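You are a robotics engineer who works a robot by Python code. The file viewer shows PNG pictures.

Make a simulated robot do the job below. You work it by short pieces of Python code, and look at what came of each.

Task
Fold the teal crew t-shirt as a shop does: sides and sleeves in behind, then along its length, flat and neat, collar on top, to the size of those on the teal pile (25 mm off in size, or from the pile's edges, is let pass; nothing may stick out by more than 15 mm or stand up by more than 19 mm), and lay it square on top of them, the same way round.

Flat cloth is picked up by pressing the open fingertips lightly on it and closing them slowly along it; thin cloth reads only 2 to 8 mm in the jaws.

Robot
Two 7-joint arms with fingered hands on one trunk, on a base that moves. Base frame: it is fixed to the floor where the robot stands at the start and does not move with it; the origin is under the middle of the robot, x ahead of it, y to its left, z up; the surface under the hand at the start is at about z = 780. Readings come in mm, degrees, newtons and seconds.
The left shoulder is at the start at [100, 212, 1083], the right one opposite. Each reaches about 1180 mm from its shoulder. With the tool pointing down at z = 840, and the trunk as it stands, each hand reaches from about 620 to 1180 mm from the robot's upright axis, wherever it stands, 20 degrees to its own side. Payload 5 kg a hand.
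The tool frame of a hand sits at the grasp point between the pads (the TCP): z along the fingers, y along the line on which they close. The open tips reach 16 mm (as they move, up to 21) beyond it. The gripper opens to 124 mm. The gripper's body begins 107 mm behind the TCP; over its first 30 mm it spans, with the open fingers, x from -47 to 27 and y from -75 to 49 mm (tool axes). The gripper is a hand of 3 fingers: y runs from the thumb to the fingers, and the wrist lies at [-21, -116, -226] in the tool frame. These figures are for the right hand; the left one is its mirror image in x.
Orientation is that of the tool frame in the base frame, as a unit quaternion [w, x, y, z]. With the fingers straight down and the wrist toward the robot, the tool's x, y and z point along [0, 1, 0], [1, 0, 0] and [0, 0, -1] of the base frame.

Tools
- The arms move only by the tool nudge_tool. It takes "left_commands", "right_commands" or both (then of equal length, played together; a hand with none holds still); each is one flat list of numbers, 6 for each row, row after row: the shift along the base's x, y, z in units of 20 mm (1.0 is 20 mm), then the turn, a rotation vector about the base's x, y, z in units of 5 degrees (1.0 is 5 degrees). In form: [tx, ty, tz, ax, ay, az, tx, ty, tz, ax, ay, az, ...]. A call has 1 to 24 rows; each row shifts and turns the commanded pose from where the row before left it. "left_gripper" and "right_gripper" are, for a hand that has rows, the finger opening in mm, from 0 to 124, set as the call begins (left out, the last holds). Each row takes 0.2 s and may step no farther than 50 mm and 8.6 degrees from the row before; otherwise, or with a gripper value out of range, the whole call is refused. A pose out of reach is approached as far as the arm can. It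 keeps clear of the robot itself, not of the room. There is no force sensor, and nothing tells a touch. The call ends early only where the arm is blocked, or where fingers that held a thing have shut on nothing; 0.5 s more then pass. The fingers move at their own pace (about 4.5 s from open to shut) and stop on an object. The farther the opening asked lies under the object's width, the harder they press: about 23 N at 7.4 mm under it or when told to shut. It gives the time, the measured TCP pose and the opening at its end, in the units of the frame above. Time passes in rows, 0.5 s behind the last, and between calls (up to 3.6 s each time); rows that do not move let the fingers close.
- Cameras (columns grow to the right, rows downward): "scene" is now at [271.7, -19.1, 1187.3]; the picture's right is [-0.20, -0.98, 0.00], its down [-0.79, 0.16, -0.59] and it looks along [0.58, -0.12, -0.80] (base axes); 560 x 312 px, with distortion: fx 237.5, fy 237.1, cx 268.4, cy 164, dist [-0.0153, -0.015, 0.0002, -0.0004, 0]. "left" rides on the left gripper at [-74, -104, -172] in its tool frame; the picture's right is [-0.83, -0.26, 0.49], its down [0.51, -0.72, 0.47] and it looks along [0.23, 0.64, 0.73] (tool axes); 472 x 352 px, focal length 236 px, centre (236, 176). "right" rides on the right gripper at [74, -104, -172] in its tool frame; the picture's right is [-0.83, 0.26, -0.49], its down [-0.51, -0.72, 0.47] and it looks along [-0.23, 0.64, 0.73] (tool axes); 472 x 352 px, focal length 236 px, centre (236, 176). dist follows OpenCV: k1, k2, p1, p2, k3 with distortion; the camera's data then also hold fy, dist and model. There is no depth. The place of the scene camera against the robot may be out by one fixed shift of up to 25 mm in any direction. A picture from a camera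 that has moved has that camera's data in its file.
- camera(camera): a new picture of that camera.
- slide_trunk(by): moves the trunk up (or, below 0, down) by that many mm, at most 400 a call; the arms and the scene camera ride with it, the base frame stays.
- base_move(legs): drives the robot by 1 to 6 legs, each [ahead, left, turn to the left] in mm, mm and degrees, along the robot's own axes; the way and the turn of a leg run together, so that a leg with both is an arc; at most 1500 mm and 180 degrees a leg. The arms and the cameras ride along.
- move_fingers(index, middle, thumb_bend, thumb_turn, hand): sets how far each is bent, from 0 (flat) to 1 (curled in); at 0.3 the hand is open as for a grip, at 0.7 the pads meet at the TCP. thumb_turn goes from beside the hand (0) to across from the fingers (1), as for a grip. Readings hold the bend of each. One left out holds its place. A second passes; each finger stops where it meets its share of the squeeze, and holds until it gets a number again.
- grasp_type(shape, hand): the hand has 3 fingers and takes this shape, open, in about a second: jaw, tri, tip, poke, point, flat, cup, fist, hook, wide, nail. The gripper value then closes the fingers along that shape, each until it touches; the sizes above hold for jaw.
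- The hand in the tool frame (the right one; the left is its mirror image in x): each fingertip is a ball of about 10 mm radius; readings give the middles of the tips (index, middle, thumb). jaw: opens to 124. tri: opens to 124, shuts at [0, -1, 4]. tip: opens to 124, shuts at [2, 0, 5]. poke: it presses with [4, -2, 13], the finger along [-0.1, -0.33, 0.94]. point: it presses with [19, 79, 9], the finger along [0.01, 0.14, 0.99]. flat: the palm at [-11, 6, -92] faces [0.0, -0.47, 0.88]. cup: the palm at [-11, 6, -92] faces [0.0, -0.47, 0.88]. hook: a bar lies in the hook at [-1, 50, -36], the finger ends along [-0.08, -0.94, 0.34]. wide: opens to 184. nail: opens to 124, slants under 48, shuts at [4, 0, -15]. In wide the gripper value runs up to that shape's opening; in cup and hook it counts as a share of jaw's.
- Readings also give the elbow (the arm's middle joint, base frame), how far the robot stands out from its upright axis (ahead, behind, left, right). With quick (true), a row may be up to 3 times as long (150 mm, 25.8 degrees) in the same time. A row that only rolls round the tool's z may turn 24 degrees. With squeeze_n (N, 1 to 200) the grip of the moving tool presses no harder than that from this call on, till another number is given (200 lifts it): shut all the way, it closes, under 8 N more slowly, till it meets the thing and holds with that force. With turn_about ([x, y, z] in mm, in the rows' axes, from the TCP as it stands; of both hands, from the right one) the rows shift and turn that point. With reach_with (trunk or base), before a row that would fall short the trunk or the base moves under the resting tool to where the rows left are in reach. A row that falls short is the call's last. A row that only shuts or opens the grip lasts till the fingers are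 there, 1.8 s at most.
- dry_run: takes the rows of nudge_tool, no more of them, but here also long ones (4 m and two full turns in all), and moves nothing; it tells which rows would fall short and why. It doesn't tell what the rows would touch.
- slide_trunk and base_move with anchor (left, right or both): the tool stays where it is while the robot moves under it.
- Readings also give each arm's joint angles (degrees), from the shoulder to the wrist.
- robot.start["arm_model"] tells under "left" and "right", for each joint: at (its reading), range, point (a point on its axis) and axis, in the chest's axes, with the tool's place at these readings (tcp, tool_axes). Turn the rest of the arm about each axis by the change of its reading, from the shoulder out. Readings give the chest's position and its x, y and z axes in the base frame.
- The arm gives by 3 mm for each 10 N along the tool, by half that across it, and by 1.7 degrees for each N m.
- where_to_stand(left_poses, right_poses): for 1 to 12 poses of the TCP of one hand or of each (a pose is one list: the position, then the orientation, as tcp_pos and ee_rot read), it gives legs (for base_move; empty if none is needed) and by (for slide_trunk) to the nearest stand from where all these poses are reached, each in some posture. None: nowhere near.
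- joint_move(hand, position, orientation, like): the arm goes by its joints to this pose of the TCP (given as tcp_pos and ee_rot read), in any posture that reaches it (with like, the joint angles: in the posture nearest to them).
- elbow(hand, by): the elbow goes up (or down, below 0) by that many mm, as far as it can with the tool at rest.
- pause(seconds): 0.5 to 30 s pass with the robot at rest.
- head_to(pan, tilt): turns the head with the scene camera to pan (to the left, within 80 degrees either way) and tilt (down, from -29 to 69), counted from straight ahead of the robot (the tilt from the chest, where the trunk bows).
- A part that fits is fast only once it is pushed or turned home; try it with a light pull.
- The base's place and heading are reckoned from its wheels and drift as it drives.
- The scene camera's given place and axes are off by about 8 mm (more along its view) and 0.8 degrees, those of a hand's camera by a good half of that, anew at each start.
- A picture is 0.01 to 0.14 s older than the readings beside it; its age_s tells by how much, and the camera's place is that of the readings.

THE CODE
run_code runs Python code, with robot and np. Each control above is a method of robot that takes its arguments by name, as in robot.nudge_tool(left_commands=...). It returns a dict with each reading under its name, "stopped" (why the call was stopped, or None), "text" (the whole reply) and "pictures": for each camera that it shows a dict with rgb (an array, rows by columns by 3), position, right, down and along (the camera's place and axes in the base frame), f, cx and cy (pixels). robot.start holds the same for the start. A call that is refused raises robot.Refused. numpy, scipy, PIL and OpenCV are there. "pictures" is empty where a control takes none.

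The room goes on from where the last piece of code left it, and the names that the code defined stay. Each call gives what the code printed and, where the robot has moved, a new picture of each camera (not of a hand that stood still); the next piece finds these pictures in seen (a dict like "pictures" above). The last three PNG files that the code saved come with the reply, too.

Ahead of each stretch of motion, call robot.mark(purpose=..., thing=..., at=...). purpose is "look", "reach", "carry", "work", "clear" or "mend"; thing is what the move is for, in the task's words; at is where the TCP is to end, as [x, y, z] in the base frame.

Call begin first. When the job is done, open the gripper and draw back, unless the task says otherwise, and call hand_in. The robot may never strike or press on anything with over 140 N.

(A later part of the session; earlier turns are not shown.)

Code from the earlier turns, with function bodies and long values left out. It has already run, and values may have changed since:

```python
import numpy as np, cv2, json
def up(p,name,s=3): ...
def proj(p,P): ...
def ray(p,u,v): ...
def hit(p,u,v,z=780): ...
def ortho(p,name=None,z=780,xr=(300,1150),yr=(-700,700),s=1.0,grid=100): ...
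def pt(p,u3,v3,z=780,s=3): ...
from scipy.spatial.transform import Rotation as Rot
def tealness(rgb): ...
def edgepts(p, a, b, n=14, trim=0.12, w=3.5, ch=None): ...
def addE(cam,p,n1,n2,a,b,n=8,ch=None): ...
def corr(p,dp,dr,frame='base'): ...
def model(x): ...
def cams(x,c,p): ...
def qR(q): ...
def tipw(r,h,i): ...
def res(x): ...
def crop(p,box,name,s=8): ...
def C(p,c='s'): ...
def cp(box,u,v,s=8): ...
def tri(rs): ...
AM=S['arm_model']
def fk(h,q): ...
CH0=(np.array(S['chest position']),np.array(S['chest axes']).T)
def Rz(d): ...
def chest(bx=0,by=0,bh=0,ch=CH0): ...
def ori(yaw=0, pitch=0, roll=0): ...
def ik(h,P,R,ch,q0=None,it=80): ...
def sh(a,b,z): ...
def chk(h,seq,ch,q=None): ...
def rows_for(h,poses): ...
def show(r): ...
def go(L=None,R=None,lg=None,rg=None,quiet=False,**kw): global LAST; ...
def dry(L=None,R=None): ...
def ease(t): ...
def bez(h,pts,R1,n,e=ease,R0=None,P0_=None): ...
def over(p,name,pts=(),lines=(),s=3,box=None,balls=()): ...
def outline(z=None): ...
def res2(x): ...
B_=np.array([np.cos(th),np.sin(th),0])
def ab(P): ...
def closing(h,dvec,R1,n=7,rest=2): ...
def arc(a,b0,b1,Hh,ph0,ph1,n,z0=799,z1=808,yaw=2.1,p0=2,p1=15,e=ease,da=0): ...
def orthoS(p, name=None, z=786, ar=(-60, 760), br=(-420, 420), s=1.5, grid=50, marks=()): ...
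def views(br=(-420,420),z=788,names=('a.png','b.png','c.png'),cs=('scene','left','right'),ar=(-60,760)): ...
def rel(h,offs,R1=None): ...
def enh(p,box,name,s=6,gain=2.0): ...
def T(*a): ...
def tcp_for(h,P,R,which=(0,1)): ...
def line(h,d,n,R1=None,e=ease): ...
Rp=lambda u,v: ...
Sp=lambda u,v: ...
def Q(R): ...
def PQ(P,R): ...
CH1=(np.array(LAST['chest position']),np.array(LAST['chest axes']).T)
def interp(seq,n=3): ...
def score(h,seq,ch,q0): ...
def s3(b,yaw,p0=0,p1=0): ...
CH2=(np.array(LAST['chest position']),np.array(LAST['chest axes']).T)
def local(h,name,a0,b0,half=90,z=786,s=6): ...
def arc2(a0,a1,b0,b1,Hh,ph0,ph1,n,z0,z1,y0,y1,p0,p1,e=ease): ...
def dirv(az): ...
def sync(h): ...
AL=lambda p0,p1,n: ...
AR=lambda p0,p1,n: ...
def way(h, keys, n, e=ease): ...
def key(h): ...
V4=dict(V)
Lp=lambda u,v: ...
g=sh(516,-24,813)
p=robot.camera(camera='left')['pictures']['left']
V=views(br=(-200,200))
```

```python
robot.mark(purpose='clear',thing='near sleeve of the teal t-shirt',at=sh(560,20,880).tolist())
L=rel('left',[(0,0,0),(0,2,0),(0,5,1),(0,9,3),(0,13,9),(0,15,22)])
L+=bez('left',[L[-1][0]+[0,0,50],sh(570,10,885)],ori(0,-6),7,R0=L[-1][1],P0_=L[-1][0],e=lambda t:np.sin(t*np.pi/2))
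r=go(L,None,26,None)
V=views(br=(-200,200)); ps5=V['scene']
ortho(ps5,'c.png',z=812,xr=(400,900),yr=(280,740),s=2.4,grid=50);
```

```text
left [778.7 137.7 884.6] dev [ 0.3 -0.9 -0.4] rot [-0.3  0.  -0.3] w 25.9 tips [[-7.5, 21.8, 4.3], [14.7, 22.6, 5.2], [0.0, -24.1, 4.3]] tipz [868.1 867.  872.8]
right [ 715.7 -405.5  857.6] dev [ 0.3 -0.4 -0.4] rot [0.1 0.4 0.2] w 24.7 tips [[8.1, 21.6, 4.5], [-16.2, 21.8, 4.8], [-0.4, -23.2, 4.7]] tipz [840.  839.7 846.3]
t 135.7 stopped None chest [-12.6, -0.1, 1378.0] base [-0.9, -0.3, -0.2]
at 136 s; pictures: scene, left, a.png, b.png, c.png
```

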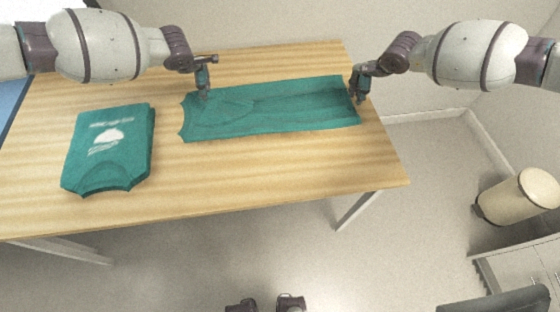

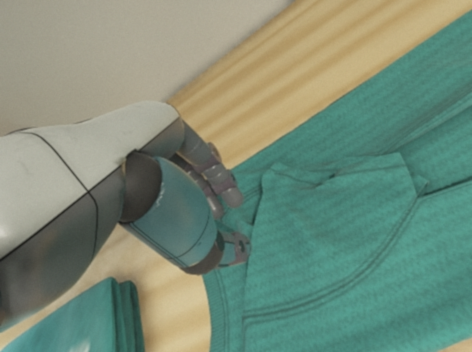

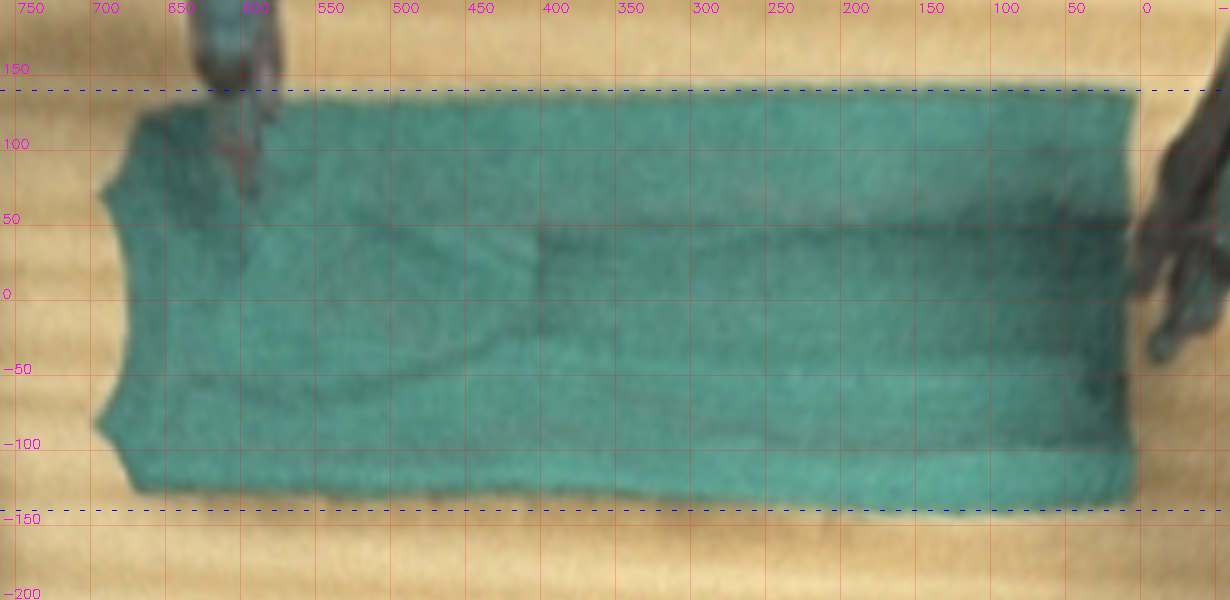

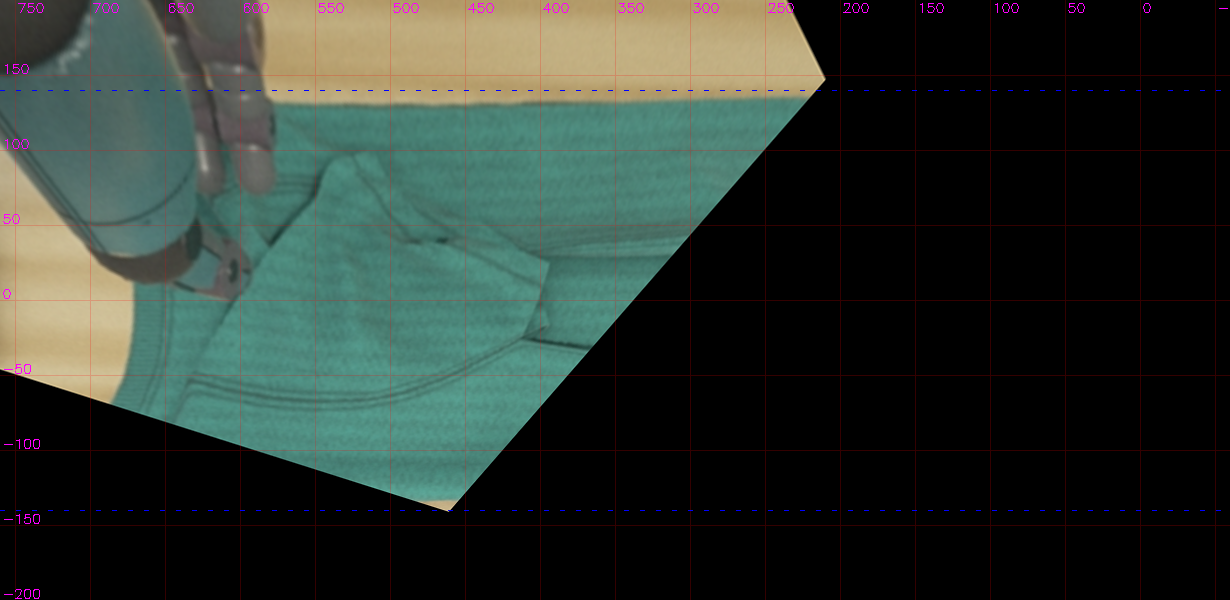

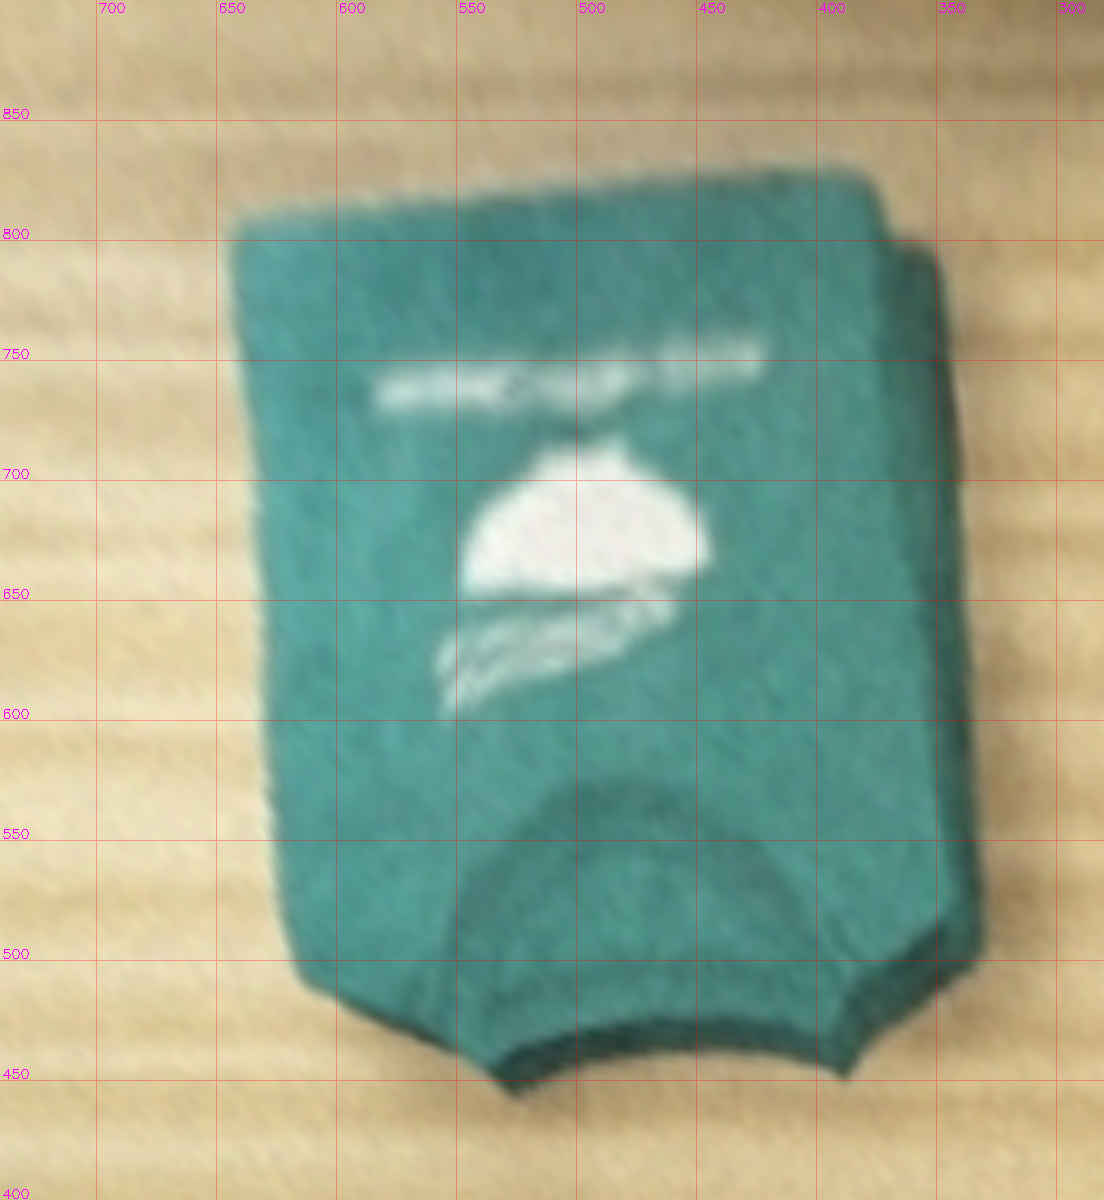

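```python
import time
def tilt(ch): return np.degrees(np.arctan2(ch[1][0,2],ch[1][2,2]))
print(tilt(CH0),tilt(CH1),tilt(CH2))
def CHt(t):
    k=np.array([0,200,288]); P=np.array([CH0[0],CH1[0],CH2[0]]); T_=[tilt(CH0),tilt(CH1),tilt(CH2)]
    return np.array([np.interp(t,k,P[:,i]) for i in range(3)]),Rot.from_euler('y',np.interp(t,k,T_),degrees=True).as_matrix()
seed={'left':[95,40,-75,95,45,-70,50],'right':[95,40,-75,95,45,-70,50]}
def run(h,seq,ch):
    rg=np.array(AM[h]['range']); q=np.array(seed[h],float); mm=999; out=[]
    for i,(P,R) in enumerate(seq):
        q,ep,er,pts=ik(h,P,R,ch,q,it=50 if i==0 else 25)
        if ep+5*er>4: return -1,out
        m=np.minimum(q-rg[:,0],rg[:,1]-q); m[3]=min(m[3],q[3]-22); mm=min(mm,m.min()); out.append((q,pts))
    return mm,out
def s3(b,yaw): return [(sh(30,b,797),ori(yaw)),(sh(350,b,980),ori(yaw)),(sh(660,b,820),ori(yaw))]
def s4(b,yaw): return [(sh(360,b,805),ori(yaw)),(sh(540,b,1190),ori(yaw))]
t0=time.time(); RES=[]
for t in (60,160):
  for bh in (0,20,40):
    for bx in (0,80):
      for by in (-100,-250,-400):
        ch=chest(bx,by,bh,CHt(t))
        v=[run('left',s3(-115,-88),ch)[0],run('left',s3(-115,92),ch)[0],run('right',s3(115,92),ch)[0],run('left',s4(-115,92),ch)[0],run('right',s4(115,92),ch)[0]]
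        print(t,bh,bx,by,np.round(v))
print(time.time()-t0)
```

```text
36.3416243972841 23.403983210186325 7.9145716738968
60 0 0 -100 [29. -1. -1. -1. -3.]
60 0 0 -250 [36.  2. -1. -1. -1.]
60 0 0 -400 [27. -1. -1. -1. -1.]
60 0 80 -100 [24. -1. 17. -1. 26.]
60 0 80 -250 [23. -1. -1. -1.  3.]
60 0 80 -400 [27. -1. -1. -1. -1.]
60 20 0 -100 [ 4. -1. 33.  4. 27.]
60 20 0 -250 [21. -1. -1.  4. 10.]
60 20 0 -400 [21.  7. -1.  4. -1.]
60 20 80 -100 [ 8. -1. 39. -1. 30.]
60 20 80 -250 [25. -1. 28.  2. 32.]
60 20 80 -400 [24. -1. -1. -1. -8.]
60 40 0 -100 [-1. -1. 25. -1. 24.]
60 40 0 -250 [-1. -1. 32.  8. 28.]
60 40 0 -400 [ 8. -1. -1.  8.  7.]
60 40 80 -100 [-1. -1. 26. -1. 25.]
60 40 80 -250 [ 3. -1. 34.  7. 30.]
60 40 80 -400 [18. -1. 20.  9. 33.]
160 0 0 -100 [28. -1. -1. -1.  4.]
160 0 0 -250 [38.  2. -1.  2. -1.]
160 0 0 -400 [32.  2. -1. -1. -1.]
160 0 80 -100 [26. -1. 13. -1. 28.]
160 0 80 -250 [26. -1. -1. -1.  7.]
160 0 80 -400 [32. -1. -1. -1. -1.]
160 20 0 -100 [ 3. -1. 20.  6. 34.]
160 20 0 -250 [20. -1. -1.  6. 14.]
160 20 0 -400 [25.  5. -1.  6. -1.]
160 20 80 -100 [ 8. -1. 43. -1. 37.]
160 20 80 -250 [25. -1. 14.  6. 39.]
160 20 80 -400 [29. -1. -1.  5.  2.]
160 40 0 -100 [-1. -1. 19. -1. 33.]
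160 40 0 -250 [-1. -1. 19.  5. 36.]
160 40 0 -400 [-1. -1. -1.  6. 11.]
160 40 80 -100 [-1. -1. 19. -1. 35.]
160 40 80 -250 [ 4. -1. 30.  6. 38.]
160 40 80 -400 [18. -1. -4.  6. 36.]
2.236171245574951
at 136 s; pictures: none, as the robot has not moved
```

```python
def segd(a,b,c,d):
    s=np.linspace(0,1,9)[:,None]; return np.linalg.norm((a+(b-a)*s)[:,None]-(c+(d-c)*s)[None],axis=2).min()
def caps(h,pts,P,R):
    sx=1 if h=='right' else -1
    return [(pts[1],pts[3],80),(pts[3],pts[5],65),(pts[5],P+R@[0,0,-90],55),(P+R@[0,0,-90],P,45),(P+R@[sx*74,-104,-172],P+R@[sx*74,-104,-172],25)]
def gap(sl,ol,sr,orr):
    return min(segd(a,b,c,d)-r1-r2 for (P,R),(q,pl),(P2,R2),(q2,pr) in zip(sl,ol,sr,orr) for a,b,r1 in caps('left',pl,P,R) for c,d,r2 in caps('right',pr,P2,R2))
out=[]
for t in (120,200):
  for bh in (10,20,30):
    for bx in (40,90):
      for by in (-150,-220,-290):
        ch=chest(bx,by,bh,CHt(t)); v=[]
        R3=run('right',s3(115,92),ch); R4=run('right',s4(115,92),ch)
        La=run('left',s3(-115,-88),ch); Lb=run('left',s3(-115,55),ch); L4=run('left',s4(-115,60),ch); L5=run('left',s4(-115,75),ch)
        if min(R3[0],R4[0],L4[0])<8: continue
        g=lambda L,sl,R,sr:gap(sl,L[1],sr,R[1]) if L[0]>0 else -1
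        print(t,bh,bx,by,'R3,R4',np.round([R3[0],R4[0]]),'L3(-88,55)',np.round([La[0],Lb[0]]),'L4(60,75)',np.round([L4[0],L5[0]]),'gaps',np.round([g(La,s3(-115,-88),R3,s3(115,92)),g(Lb,s3(-115,55),R3,s3(115,92)),g(L4,s4(-115,60),R4,s4(115,92))]))
```

```text
at 136 s; pictures: none, as the robot has not moved
```

```python
ch=chest(80,-250,20,CHt(160))
for y in (30,47,60,75,92):
    for pit in (0,-12):
        print(y,pit,[ (np.round(ik('left',P,ori(y,pit),ch,seed['left'],it=150)[0]).tolist(),round(ik('left',P,ori(y,pit),ch,seed['left'],it=150)[1])) for P in (sh(360,-115,805),sh(540,-115,1190))])
```

```text
30 0 [([86.0, 28.0, -86.0, 119.0, 25.0, -98.0, 95.0], 0), ([124.0, 48.0, -76.0, 122.0, 68.0, -99.0, 79.0], 0)]
30 -12 [([89.0, 29.0, -84.0, 115.0, 40.0, -94.0, 93.0], 0), ([126.0, 46.0, -78.0, 114.0, 80.0, -100.0, 75.0], 0)]
47 0 [([90.0, 24.0, -91.0, 116.0, 31.0, -107.0, 114.0], 0), ([133.0, 44.0, -87.0, 120.0, 72.0, -104.0, 97.0], 0)]
47 -12 [([91.0, 26.0, -87.0, 113.0, 43.0, -101.0, 110.0], 0), ([132.0, 45.0, -85.0, 114.0, 82.0, -103.0, 93.0], 0)]
60 0 [([98.0, 20.0, -98.0, 113.0, 42.0, -109.0, 132.0], 0), ([141.0, 41.0, -96.0, 118.0, 77.0, -106.0, 111.0], 0)]
60 -12 [([94.0, 25.0, -90.0, 112.0, 47.0, -104.0, 125.0], 0), ([137.0, 43.0, -91.0, 113.0, 85.0, -104.0, 106.0], 0)]
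75 0 [([105.0, 16.0, -105.0, 108.0, 56.0, -109.0, 150.0], 0), ([148.0, 36.0, -105.0, 114.0, 85.0, -107.0, 125.0], 0)]
75 -12 [([96.0, 22.0, -92.0, 109.0, 54.0, -107.0, 141.0], 0), ([142.0, 40.0, -98.0, 111.0, 90.0, -106.0, 121.0], 0)]
92 0 [([108.0, 13.0, -107.0, 103.0, 68.0, -109.0, 165.0], 0), ([152.0, 31.0, -112.0, 109.0, 95.0, -108.0, 140.0], 0)]
92 -12 [([98.0, 20.0, -93.0, 106.0, 62.0, -109.0, 158.0], 0), ([146.0, 37.0, -104.0, 108.0, 97.0, -107.0, 137.0], 0)]
at 136 s; pictures: none, as the robot has not moved
```

```python
for t in (160,):
  for bh in (15,25,35):
    for bx in (30,80):
      for by in (-180,-250,-320):
        ch=chest(bx,by,bh,CHt(t))
        R3=run('right',s3(115,92),ch); R4=run('right',s4(115,92),ch)
        La=run('left',s3(-115,-88),ch); Lb=run('left',s3(-115,60),ch); L4=run('left',s4(-115,60),ch); L5=run('left',s4(-115,80),ch)
        if min(R3[0],R4[0])<8: continue
        g=lambda L,sl,R,sr:gap(sl,L[1],sr,R[1]) if L[0]>0 else -1
        print(t,bh,bx,by,'R3,R4',np.round([R3[0],R4[0]]),'L3(-88,60)',np.round([La[0],Lb[0]]),'L4(60,80)',np.round([L4[0],L5[0]]),'gaps',np.round([g(La,s3(-115,-88),R3,s3(115,92)),g(Lb,s3(-115,60),R3,s3(115,92)),g(L5,s4(-115,80),R4,s4(115,92))]))
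```

```text
160 15 80 -180 R3,R4 [24. 38.] L3(-88,60) [23. -1.] L4(60,80) [6. 6.] gaps [118.  -1.  56.]
160 25 30 -180 R3,R4 [22. 36.] L3(-88,60) [ 9. -1.] L4(60,80) [6. 6.] gaps [118.  -1.  56.]
160 25 80 -180 R3,R4 [36. 38.] L3(-88,60) [12. -1.] L4(60,80) [6. 6.] gaps [118.  -1.  56.]
160 25 80 -250 R3,R4 [23. 39.] L3(-88,60) [20. -1.] L4(60,80) [6. 6.] gaps [118.  -1.  56.]
160 35 30 -180 R3,R4 [32. 36.] L3(-88,60) [-1 -1] L4(60,80) [6. 6.] gaps [-1. -1. 56.]
160 35 30 -250 R3,R4 [22. 37.] L3(-88,60) [ 5. -1.] L4(60,80) [8. 6.] gaps [118.  -1.  56.]
160 35 80 -180 R3,R4 [30. 38.] L3(-88,60) [-1 -1] L4(60,80) [6. 6.] gaps [-1. -1. 56.]
160 35 80 -250 R3,R4 [35. 39.] L3(-88,60) [ 9. -1.] L4(60,80) [6. 6.] gaps [118.  -1.  56.]
160 35 80 -320 R3,R4 [20. 40.] L3(-88,60) [16. -1.] L4(60,80) [8. 6.] gaps [118.  -1.  56.]
at 136 s; pictures: none, as the robot has not moved
```

```python
robot.mark(purpose='reach',thing='hem of the teal t-shirt',at=sh(30,-115,830).tolist())
L=bez('left',[sh(430,-70,925)],ori(-45,0),10); R=bez('right',[sh(20,-72,935)],ori(2,0),10)
d=dry(L,R); print(d); assert 'every row' in d
r=go(L,R,44,44,quiet=True)
r=robot.base_move(legs=[[80,-230,22]]); LAST=r; print(r['stopped'],r['robot x, y, heading'],r['left_tcp_pos'],r['right_tcp_pos'])
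assert not r['stopped']
r=robot.slide_trunk(by=-125,anchor='both'); LAST=r; sync('left'); sync('right'); print(r['text'])
r=robot.head_to(pan=-10,tilt=46)
```

```text
every row is in reach
left fingertips at the last pose, as now bent (base frame): [[714.0, -26.0, 920.0], [731.0, -11.0, 920.0], [687.0, 12.0, 921.0]]
right fingertips at the last pose, as now bent (base frame): [[738.0, -406.0, 930.0], [740.0, -430.0, 930.0], [694.0, -415.0, 931.0]]
None [118.3, -208.4, 22.4] [773.0, 56.6, 925.9] [941.0, -316.9, 935.9]
t: 143.6
left_tcp_pos: [774.1, 56.4, 926.7]
left_ee_rot: [0.003, 0.833, 0.553, 0.001]
left_grip_width: 41.6
left_shape: jaw
left_bend: [0.56, 0.56, 0.58, 1.0]
left_fingertips: [[-8.6, 30.4, 5.0], [15.4, 31.6, 5.6], [-0.7, -31.7, 4.1]]
left_joint angles: [124.6, 38.3, -110.5, 110.4, 66.5, -41.1, 39.3]
left_elbow: [367.9, 415.2, 1278.9]
right_tcp_pos: [942.5, -317.4, 936.0]
right_ee_rot: [-0.003, 0.54, 0.842, 0.001]
right_grip_width: 42.5
right_shape: jaw
right_bend: [0.56, 0.56, 0.57, 1.0]
right_fingertips: [[8.2, 31.4, 5.6], [-16.3, 31.7, 4.8], [0.1, -33.2, 4.3]]
right_joint angles: [111.9, 75.4, -93.7, 110.5, -118.5, 52.6, -137.0]
right_elbow: [584.1, -737.0, 1223.8]
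trunk travel left (down, up): [-434.0, 129.0]
robot x, y, heading: [118.6, -208.7, 22.5]
stands out: [800.0, 260.0, 570.0, 750.0]
chest position: [171.0, -187.7, 1249.0]
chest axes: [[0.8225, 0.3399, -0.456], [-0.3819, 0.9242, 0.0001], [0.4215, 0.1741, 0.89]]
head pan, tilt: [-6.0, 60.1]
at 145 s; pictures: scene, right, left
```

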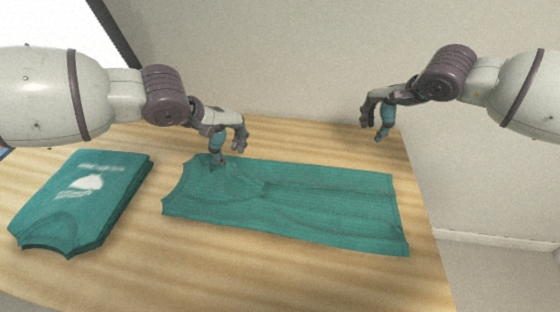

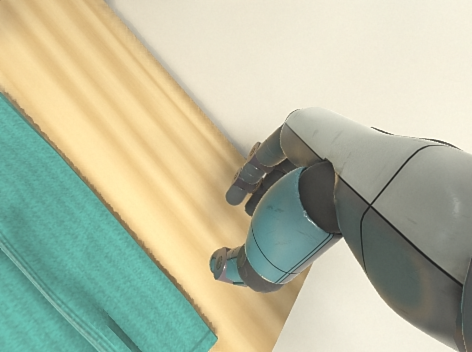

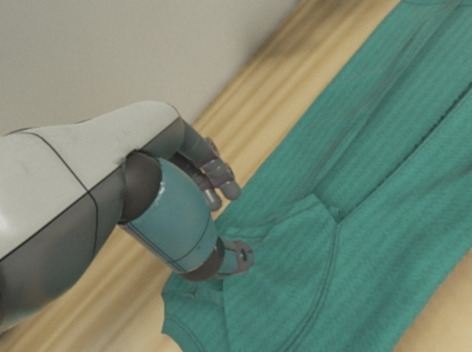

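```python
def cams(x,c,p):
    if c=='s':
        q=corr(p,Rz(LAST['robot x, y, heading'][2])@x[20:23],[0,0,0]); return corr(q,x[23:26],x[26:29],'cam')
    i=29 if c=='L' else 35
    return corr(p,x[i:i+3],x[i+3:i+6],'cam')
V=views(br=(-420,420),ar=(-120,760))
```

```text
at 145 s; pictures: a.png, b.png, c.png
```

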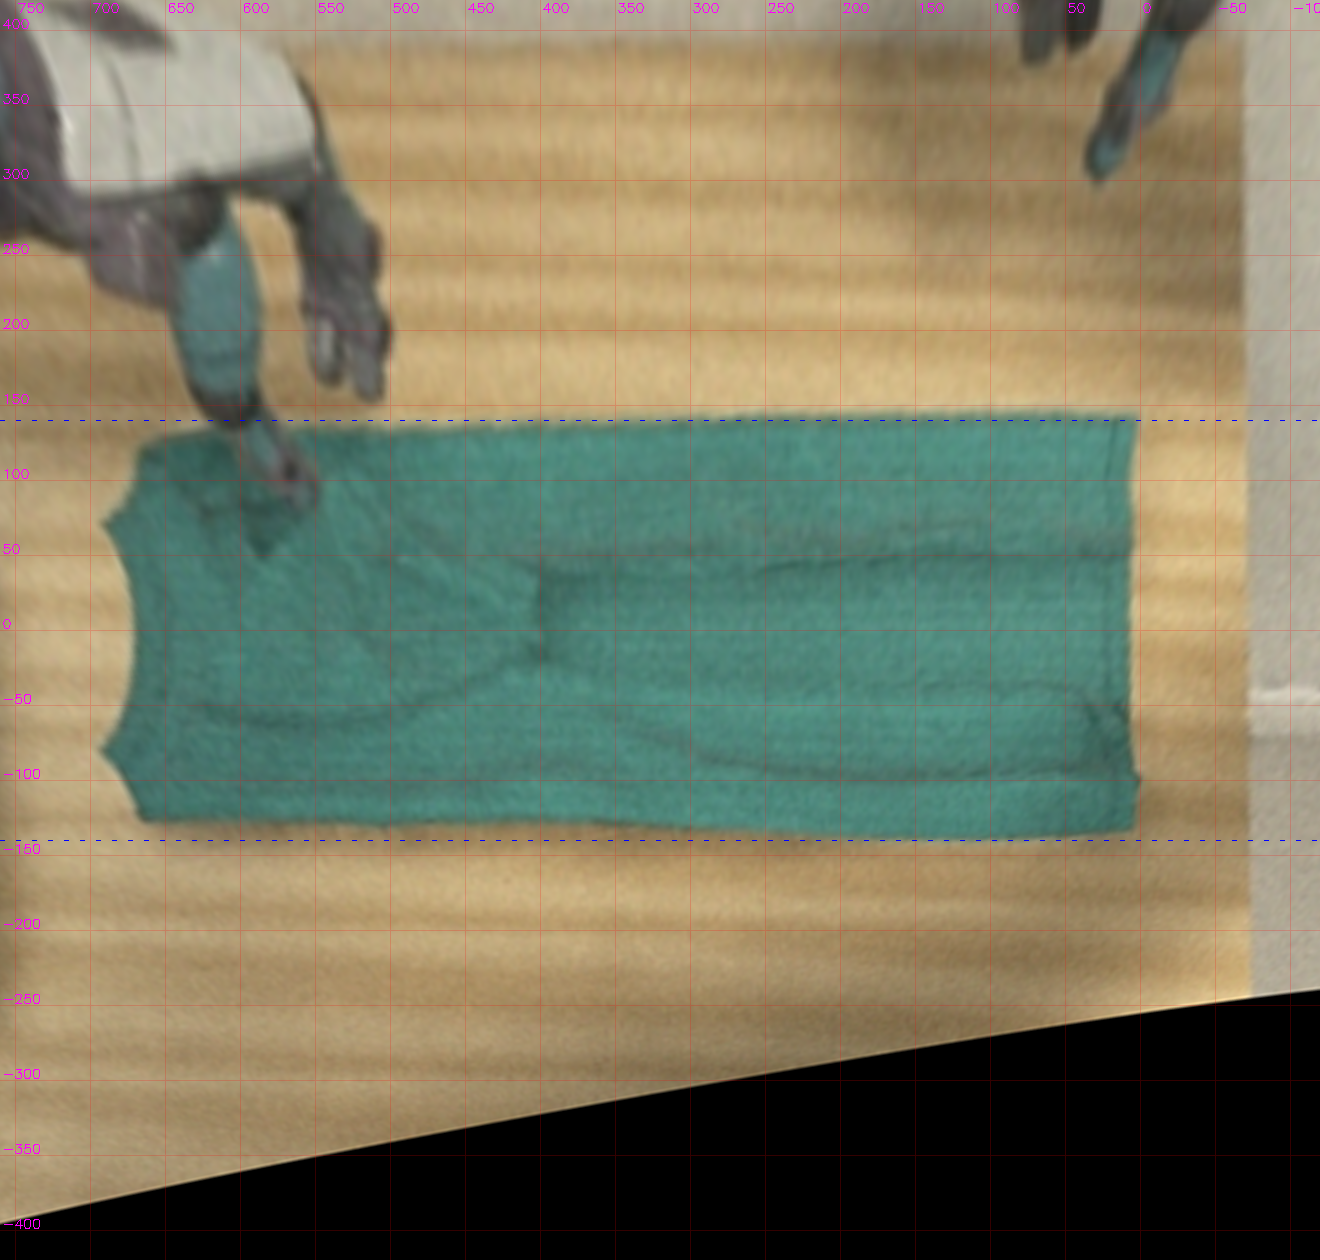

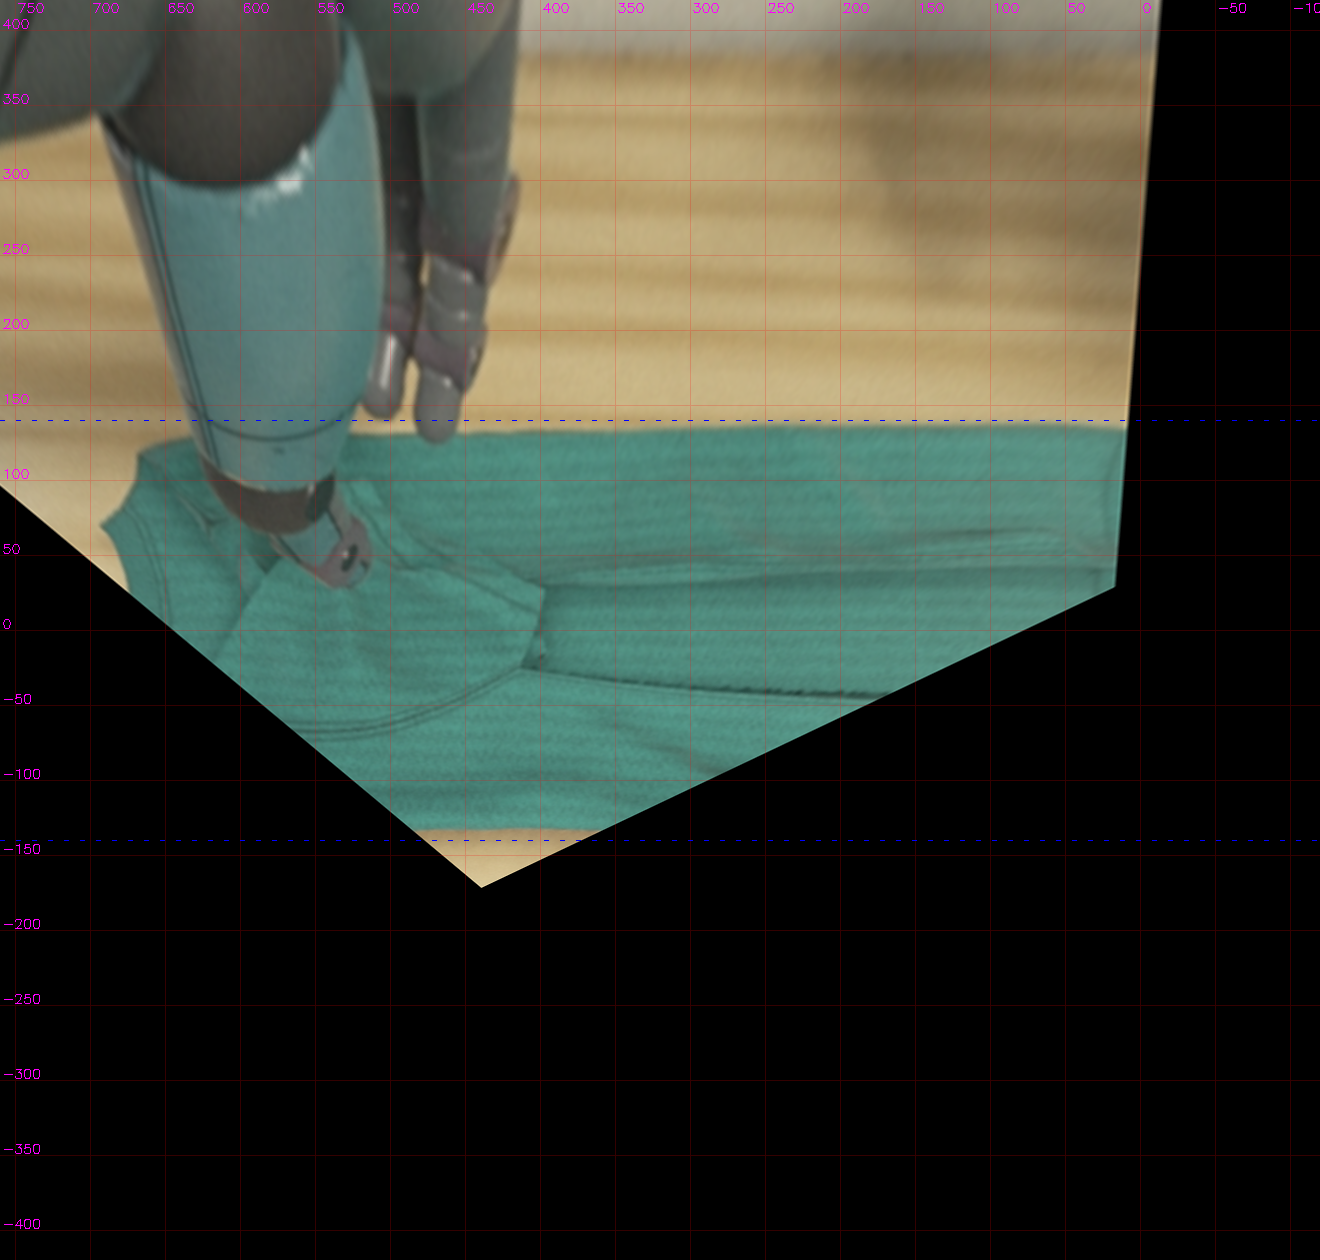

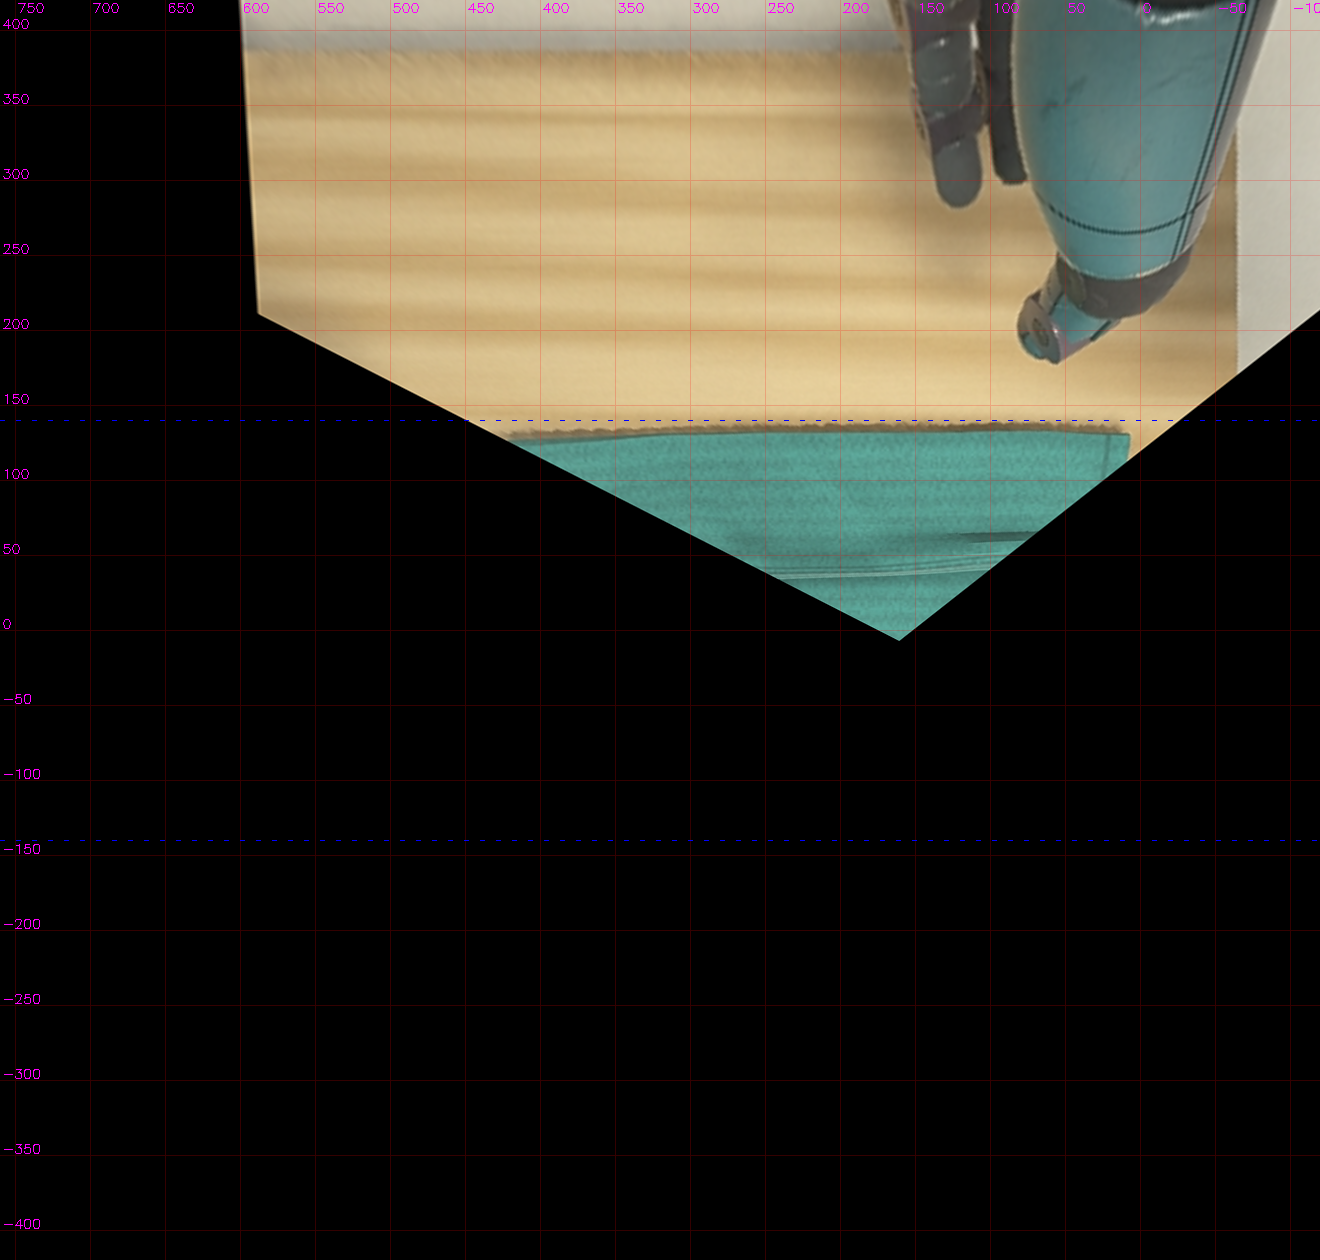

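```python
def CHnow(): return (np.array(LAST['chest position']),np.array(LAST['chest axes']).T)
ch=CHnow(); q0=np.array(LAST['right_joint angles'])
tgt=sh(42,112,890); Rt=ori(92.1,0)
for sd in (seed['right'],[112,75,-94,110,60,-20,20],[80,60,-60,100,20,-30,40]):
    q1,ep,er,_=ik('right',tgt,Rt,ch,sd); print(np.round(q1),ep,er)
    path=[ch[0]+ch[1]@fk('right',q0+(q1-q0)*t)[0] for t in np.linspace(0,1,9)]
    print(np.round([np.r_[ab(p),p[2]] for p in path]).T)
print(run('right',s3(112,92),ch)[1] and [np.round(o[0]).tolist() for o in run('right',s3(112,92),ch)[1]])
print([np.round(o[0]).tolist() for o in run('left',s3(-112,-88),ch)[1]])
```

```text
[ 88.  77. -70.  94. 116. -62. -63.] 0.00029303776861998743 3.2717468001103195e-05
[[ 108.  204.  251.  228.  149.   56.   -2.   -1.   42.]
 [ 157.  120.  141.  215.  301.  347.  320.  229.  112.]
 [ 936.  976. 1065. 1141. 1151. 1084.  977.  896.  890.]]
[108.  77. -95.  94. 121. -58. -66.] 0.003060489465510598 0.0003150606468568859
[[ 108.  200.  247.  229.  154.   63.    3.   -1.   42.]
 [ 157.  116.  135.  208.  294.  340.  315.  225.  112.]
 [ 936.  971. 1055. 1128. 1137. 1073.  972.  894.  890.]]
[100.  77. -84.  94. 119. -59. -65.] 0.0009146138861233057 9.706335872742696e-05
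[[ 108.  201.  248.  228.  151.   60.    1.   -1.   42.]
 [ 157.  118.  137.  211.  297.  343.  317.  227.  112.]
 [ 936.  973. 1059. 1133. 1143. 1077.  974.  895.  890.]]
[[81.0, 74.0, -72.0, 89.0, 117.0, -56.0, -71.0], [101.0, 51.0, -71.0, 96.0, 98.0, -64.0, -30.0], [97.0, 14.0, -78.0, 62.0, 86.0, -53.0, -29.0]]
[[93.0, -3.0, -93.0, 91.0, 77.0, -54.0, -19.0], [104.0, 31.0, -79.0, 112.0, 101.0, -67.0, -34.0], [91.0, 51.0, -77.0, 94.0, 109.0, -72.0, -76.0]]
at 145 s; pictures: none, as the robot has not moved
```

```python
tgt=sh(60,30,930); Rt=ori(85,0)
q1,ep,er,_=ik('right',tgt,Rt,ch,[100,77,-84,100,110,-59,-55]); print(np.round(q1),ep,er)
path=[ch[0]+ch[1]@fk('right',q0+(q1-q0)*t)[0] for t in np.linspace(0,1,9)]
print(np.round([np.r_[ab(p),p[2]] for p in path]).T)
robot.mark(purpose='reach',thing='far hem corner of the teal t-shirt',at=sh(42,112,797).tolist())
try:
    r=robot.joint_move(hand='right',position=[float(v) for v in tgt],orientation=[float(v) for v in Q(Rt)],like=[float(v) for v in q1]); LAST=r; sync('right'); print(r['text'])
except robot.Refused as e: print('refused',e)
```

```text
[ 99.  86. -81. 112. 112. -53. -47.] 5.5991967752933237e-05 6.113882583235434e-06
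[[ 108.  201.  250.  238.  175.   96.   42.   32.   60.]
 [ 157.  103.  102.  155.  227.  269.  246.  156.   30.]
 [ 936.  976. 1065. 1144. 1164. 1112. 1019.  942.  930.]]
t: 151.5
left_tcp_pos: [773.7, 56.5, 925.7]
left_ee_rot: [0.003, 0.833, 0.553, 0.001]
left_grip_width: 41.6
left_shape: jaw
left_bend: [0.56, 0.56, 0.58, 1.0]
left_fingertips: [[-8.6, 30.4, 5.0], [15.4, 31.6, 5.6], [-0.7, -31.7, 4.1]]
left_joint angles: [124.6, 38.3, -110.5, 110.4, 66.5, -41.1, 39.3]
left_elbow: [367.8, 415.0, 1278.1]
right_tcp_pos: [817.3, -370.6, 929.9]
right_ee_rot: [0.001, 0.043, 0.999, -0.002]
right_grip_width: 42.6
right_shape: jaw
right_bend: [0.56, 0.56, 0.57, 1.0]
right_fingertips: [[8.2, 31.4, 5.6], [-16.3, 31.7, 4.8], [0.1, -33.2, 4.3]]
right_joint angles: [102.1, 86.0, -84.7, 111.7, 111.7, -53.4, -47.2]
right_elbow: [512.0, -789.0, 1224.9]
trunk travel left (down, up): [-434.0, 129.0]
robot x, y, heading: [118.6, -208.7, 22.5]
stands out: [780.0, 260.0, 570.0, 760.0]
chest position: [170.9, -187.6, 1248.7]
chest axes: [[0.8223, 0.3398, -0.4564], [-0.382, 0.9242, 0.0], [0.4218, 0.1743, 0.8898]]
head pan, tilt: [-10.0, 46.0]
at 152 s; pictures: scene, right
```

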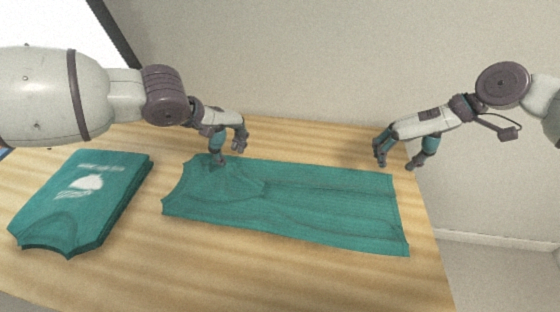

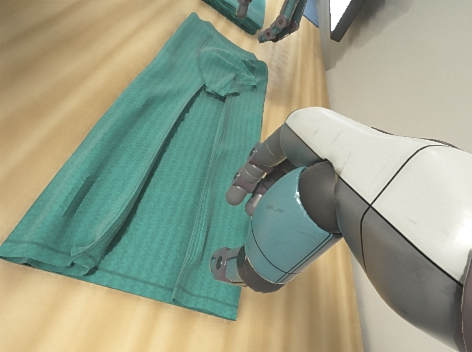

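```python
pr=C(seen['right'],'R'); enh(pr,(0,0,290,352),'a.png',4,1.3); orthoS(pr,'b.png',z=789,ar=(-40,200),br=(-170,170),s=4,grid=20);
```

```text
at 152 s; pictures: a.png, b.png
```

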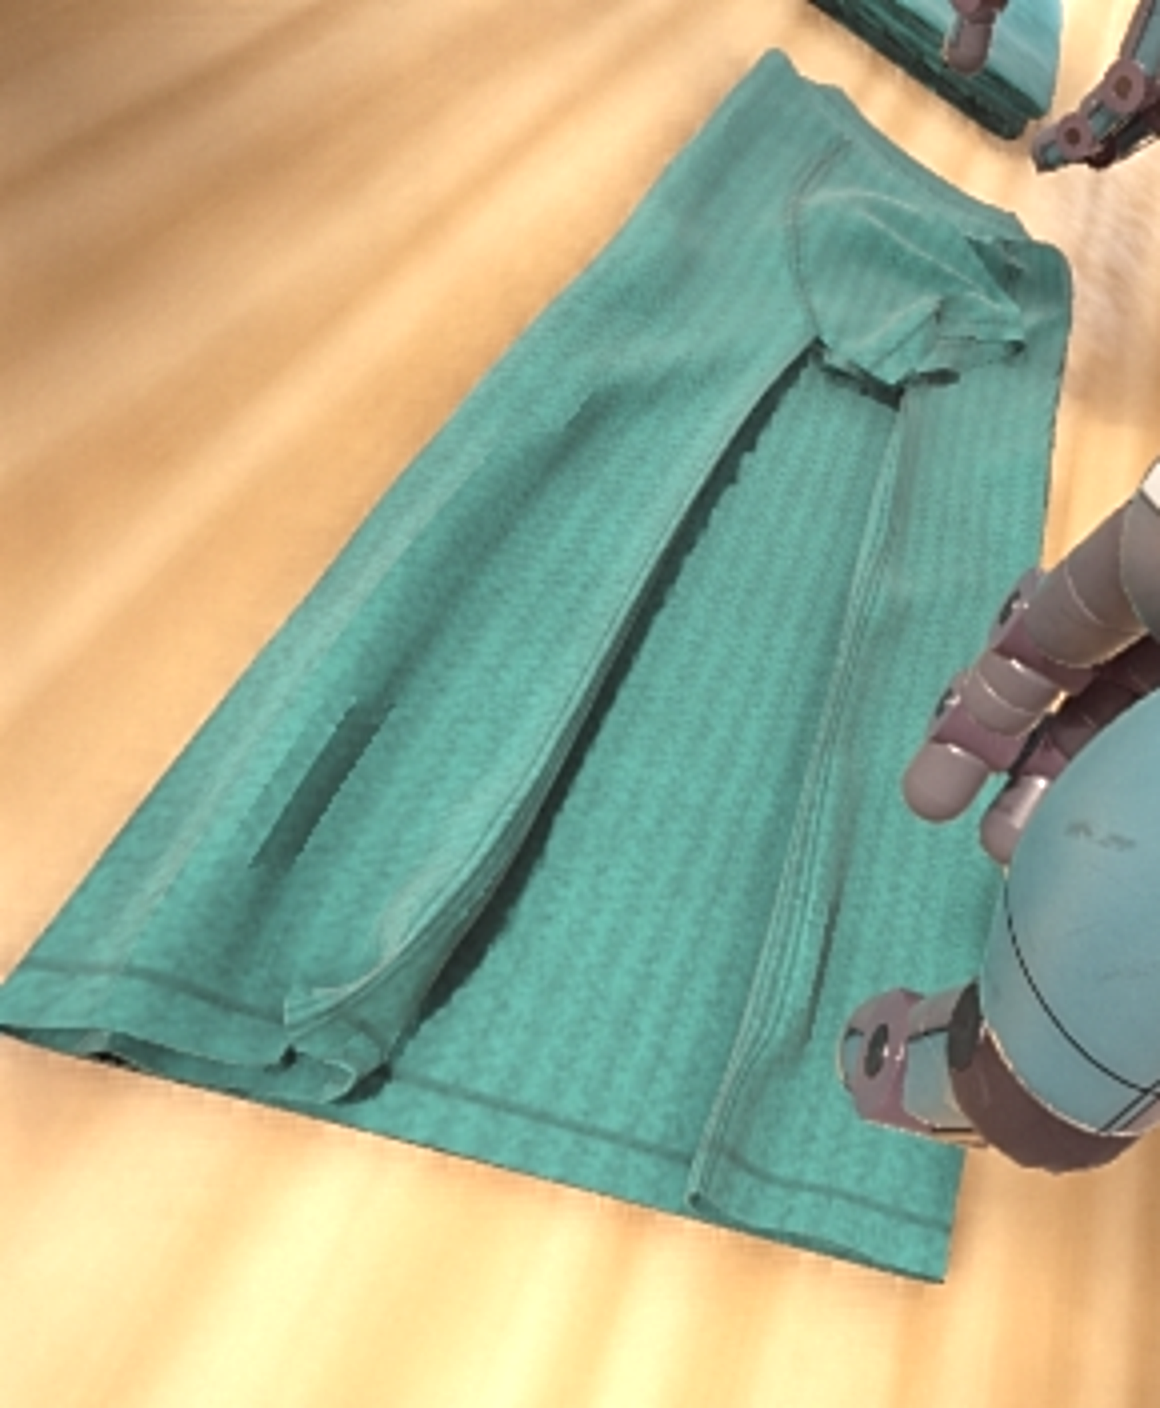

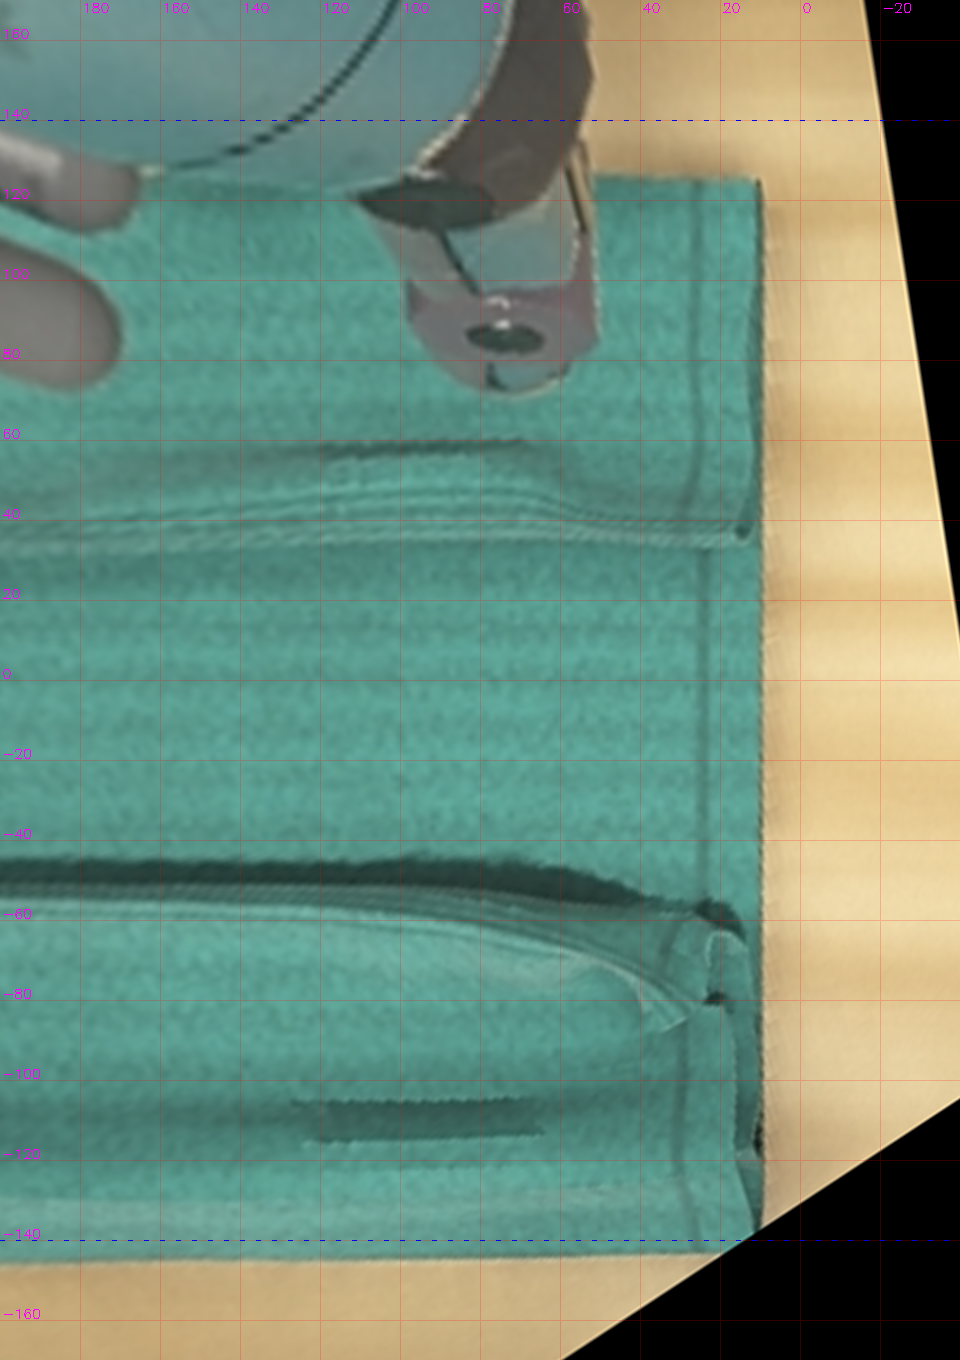

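```python
Rt=ori(92.1,2)
s0=tcp_for('right',sh(28,-100,793),Rt,(2,)); s1=tcp_for('right',sh(26,-40,792.5),Rt,(2,))
R=bez('right',[s0+[0,0,90],s0+[0,0,30],s0],Rt,10)
R+=bez('right',[s1],Rt,7,R0=Rt,P0_=s0)
R+=bez('right',[s1+25*B_+[0,0,12],s1+50*B_+[0,0,60]],Rt,5,R0=Rt,P0_=s1)
d=dry(None,R); print(d); assert 'every row' in d
robot.mark(purpose='mend',thing='dog-eared near hem corner of the teal t-shirt',at=s1.tolist())
r=go(None,R)
pr=C(robot.camera(camera='right')['pictures']['right'],'R'); enh(pr,(0,0,290,352),'a.png',4,1.3)
```

```text
every row is in reach
right fingertips at the last pose, as now bent (base frame): [[788.0, -341.0, 864.0], [812.0, -339.0, 864.0], [798.0, -405.0, 863.0]]
left [773.8  56.4 925.6] dev [-0.3  0.  -1.1] rot [0. 0. 0.] w 41.6 tips [[-8.6, 30.4, 5.0], [15.4, 31.6, 5.6], [-0.7, -31.7, 4.1]] tipz [910.8 910.2 911.3]
right [ 797.4 -372.3  868.7] dev [ 0.  -0.2  0.7] rot [-0.1  0.1 -0. ] w 42.6 tips [[8.2, 31.4, 5.6], [-16.3, 31.7, 4.8], [0.1, -33.2, 4.3]] tipz [854.2 855.  853.3]
t 156.3 stopped None chest [171.0, -187.6, 1248.7] base [118.6, -208.7, 22.5]
at 156 s; pictures: scene, right, a.png
```

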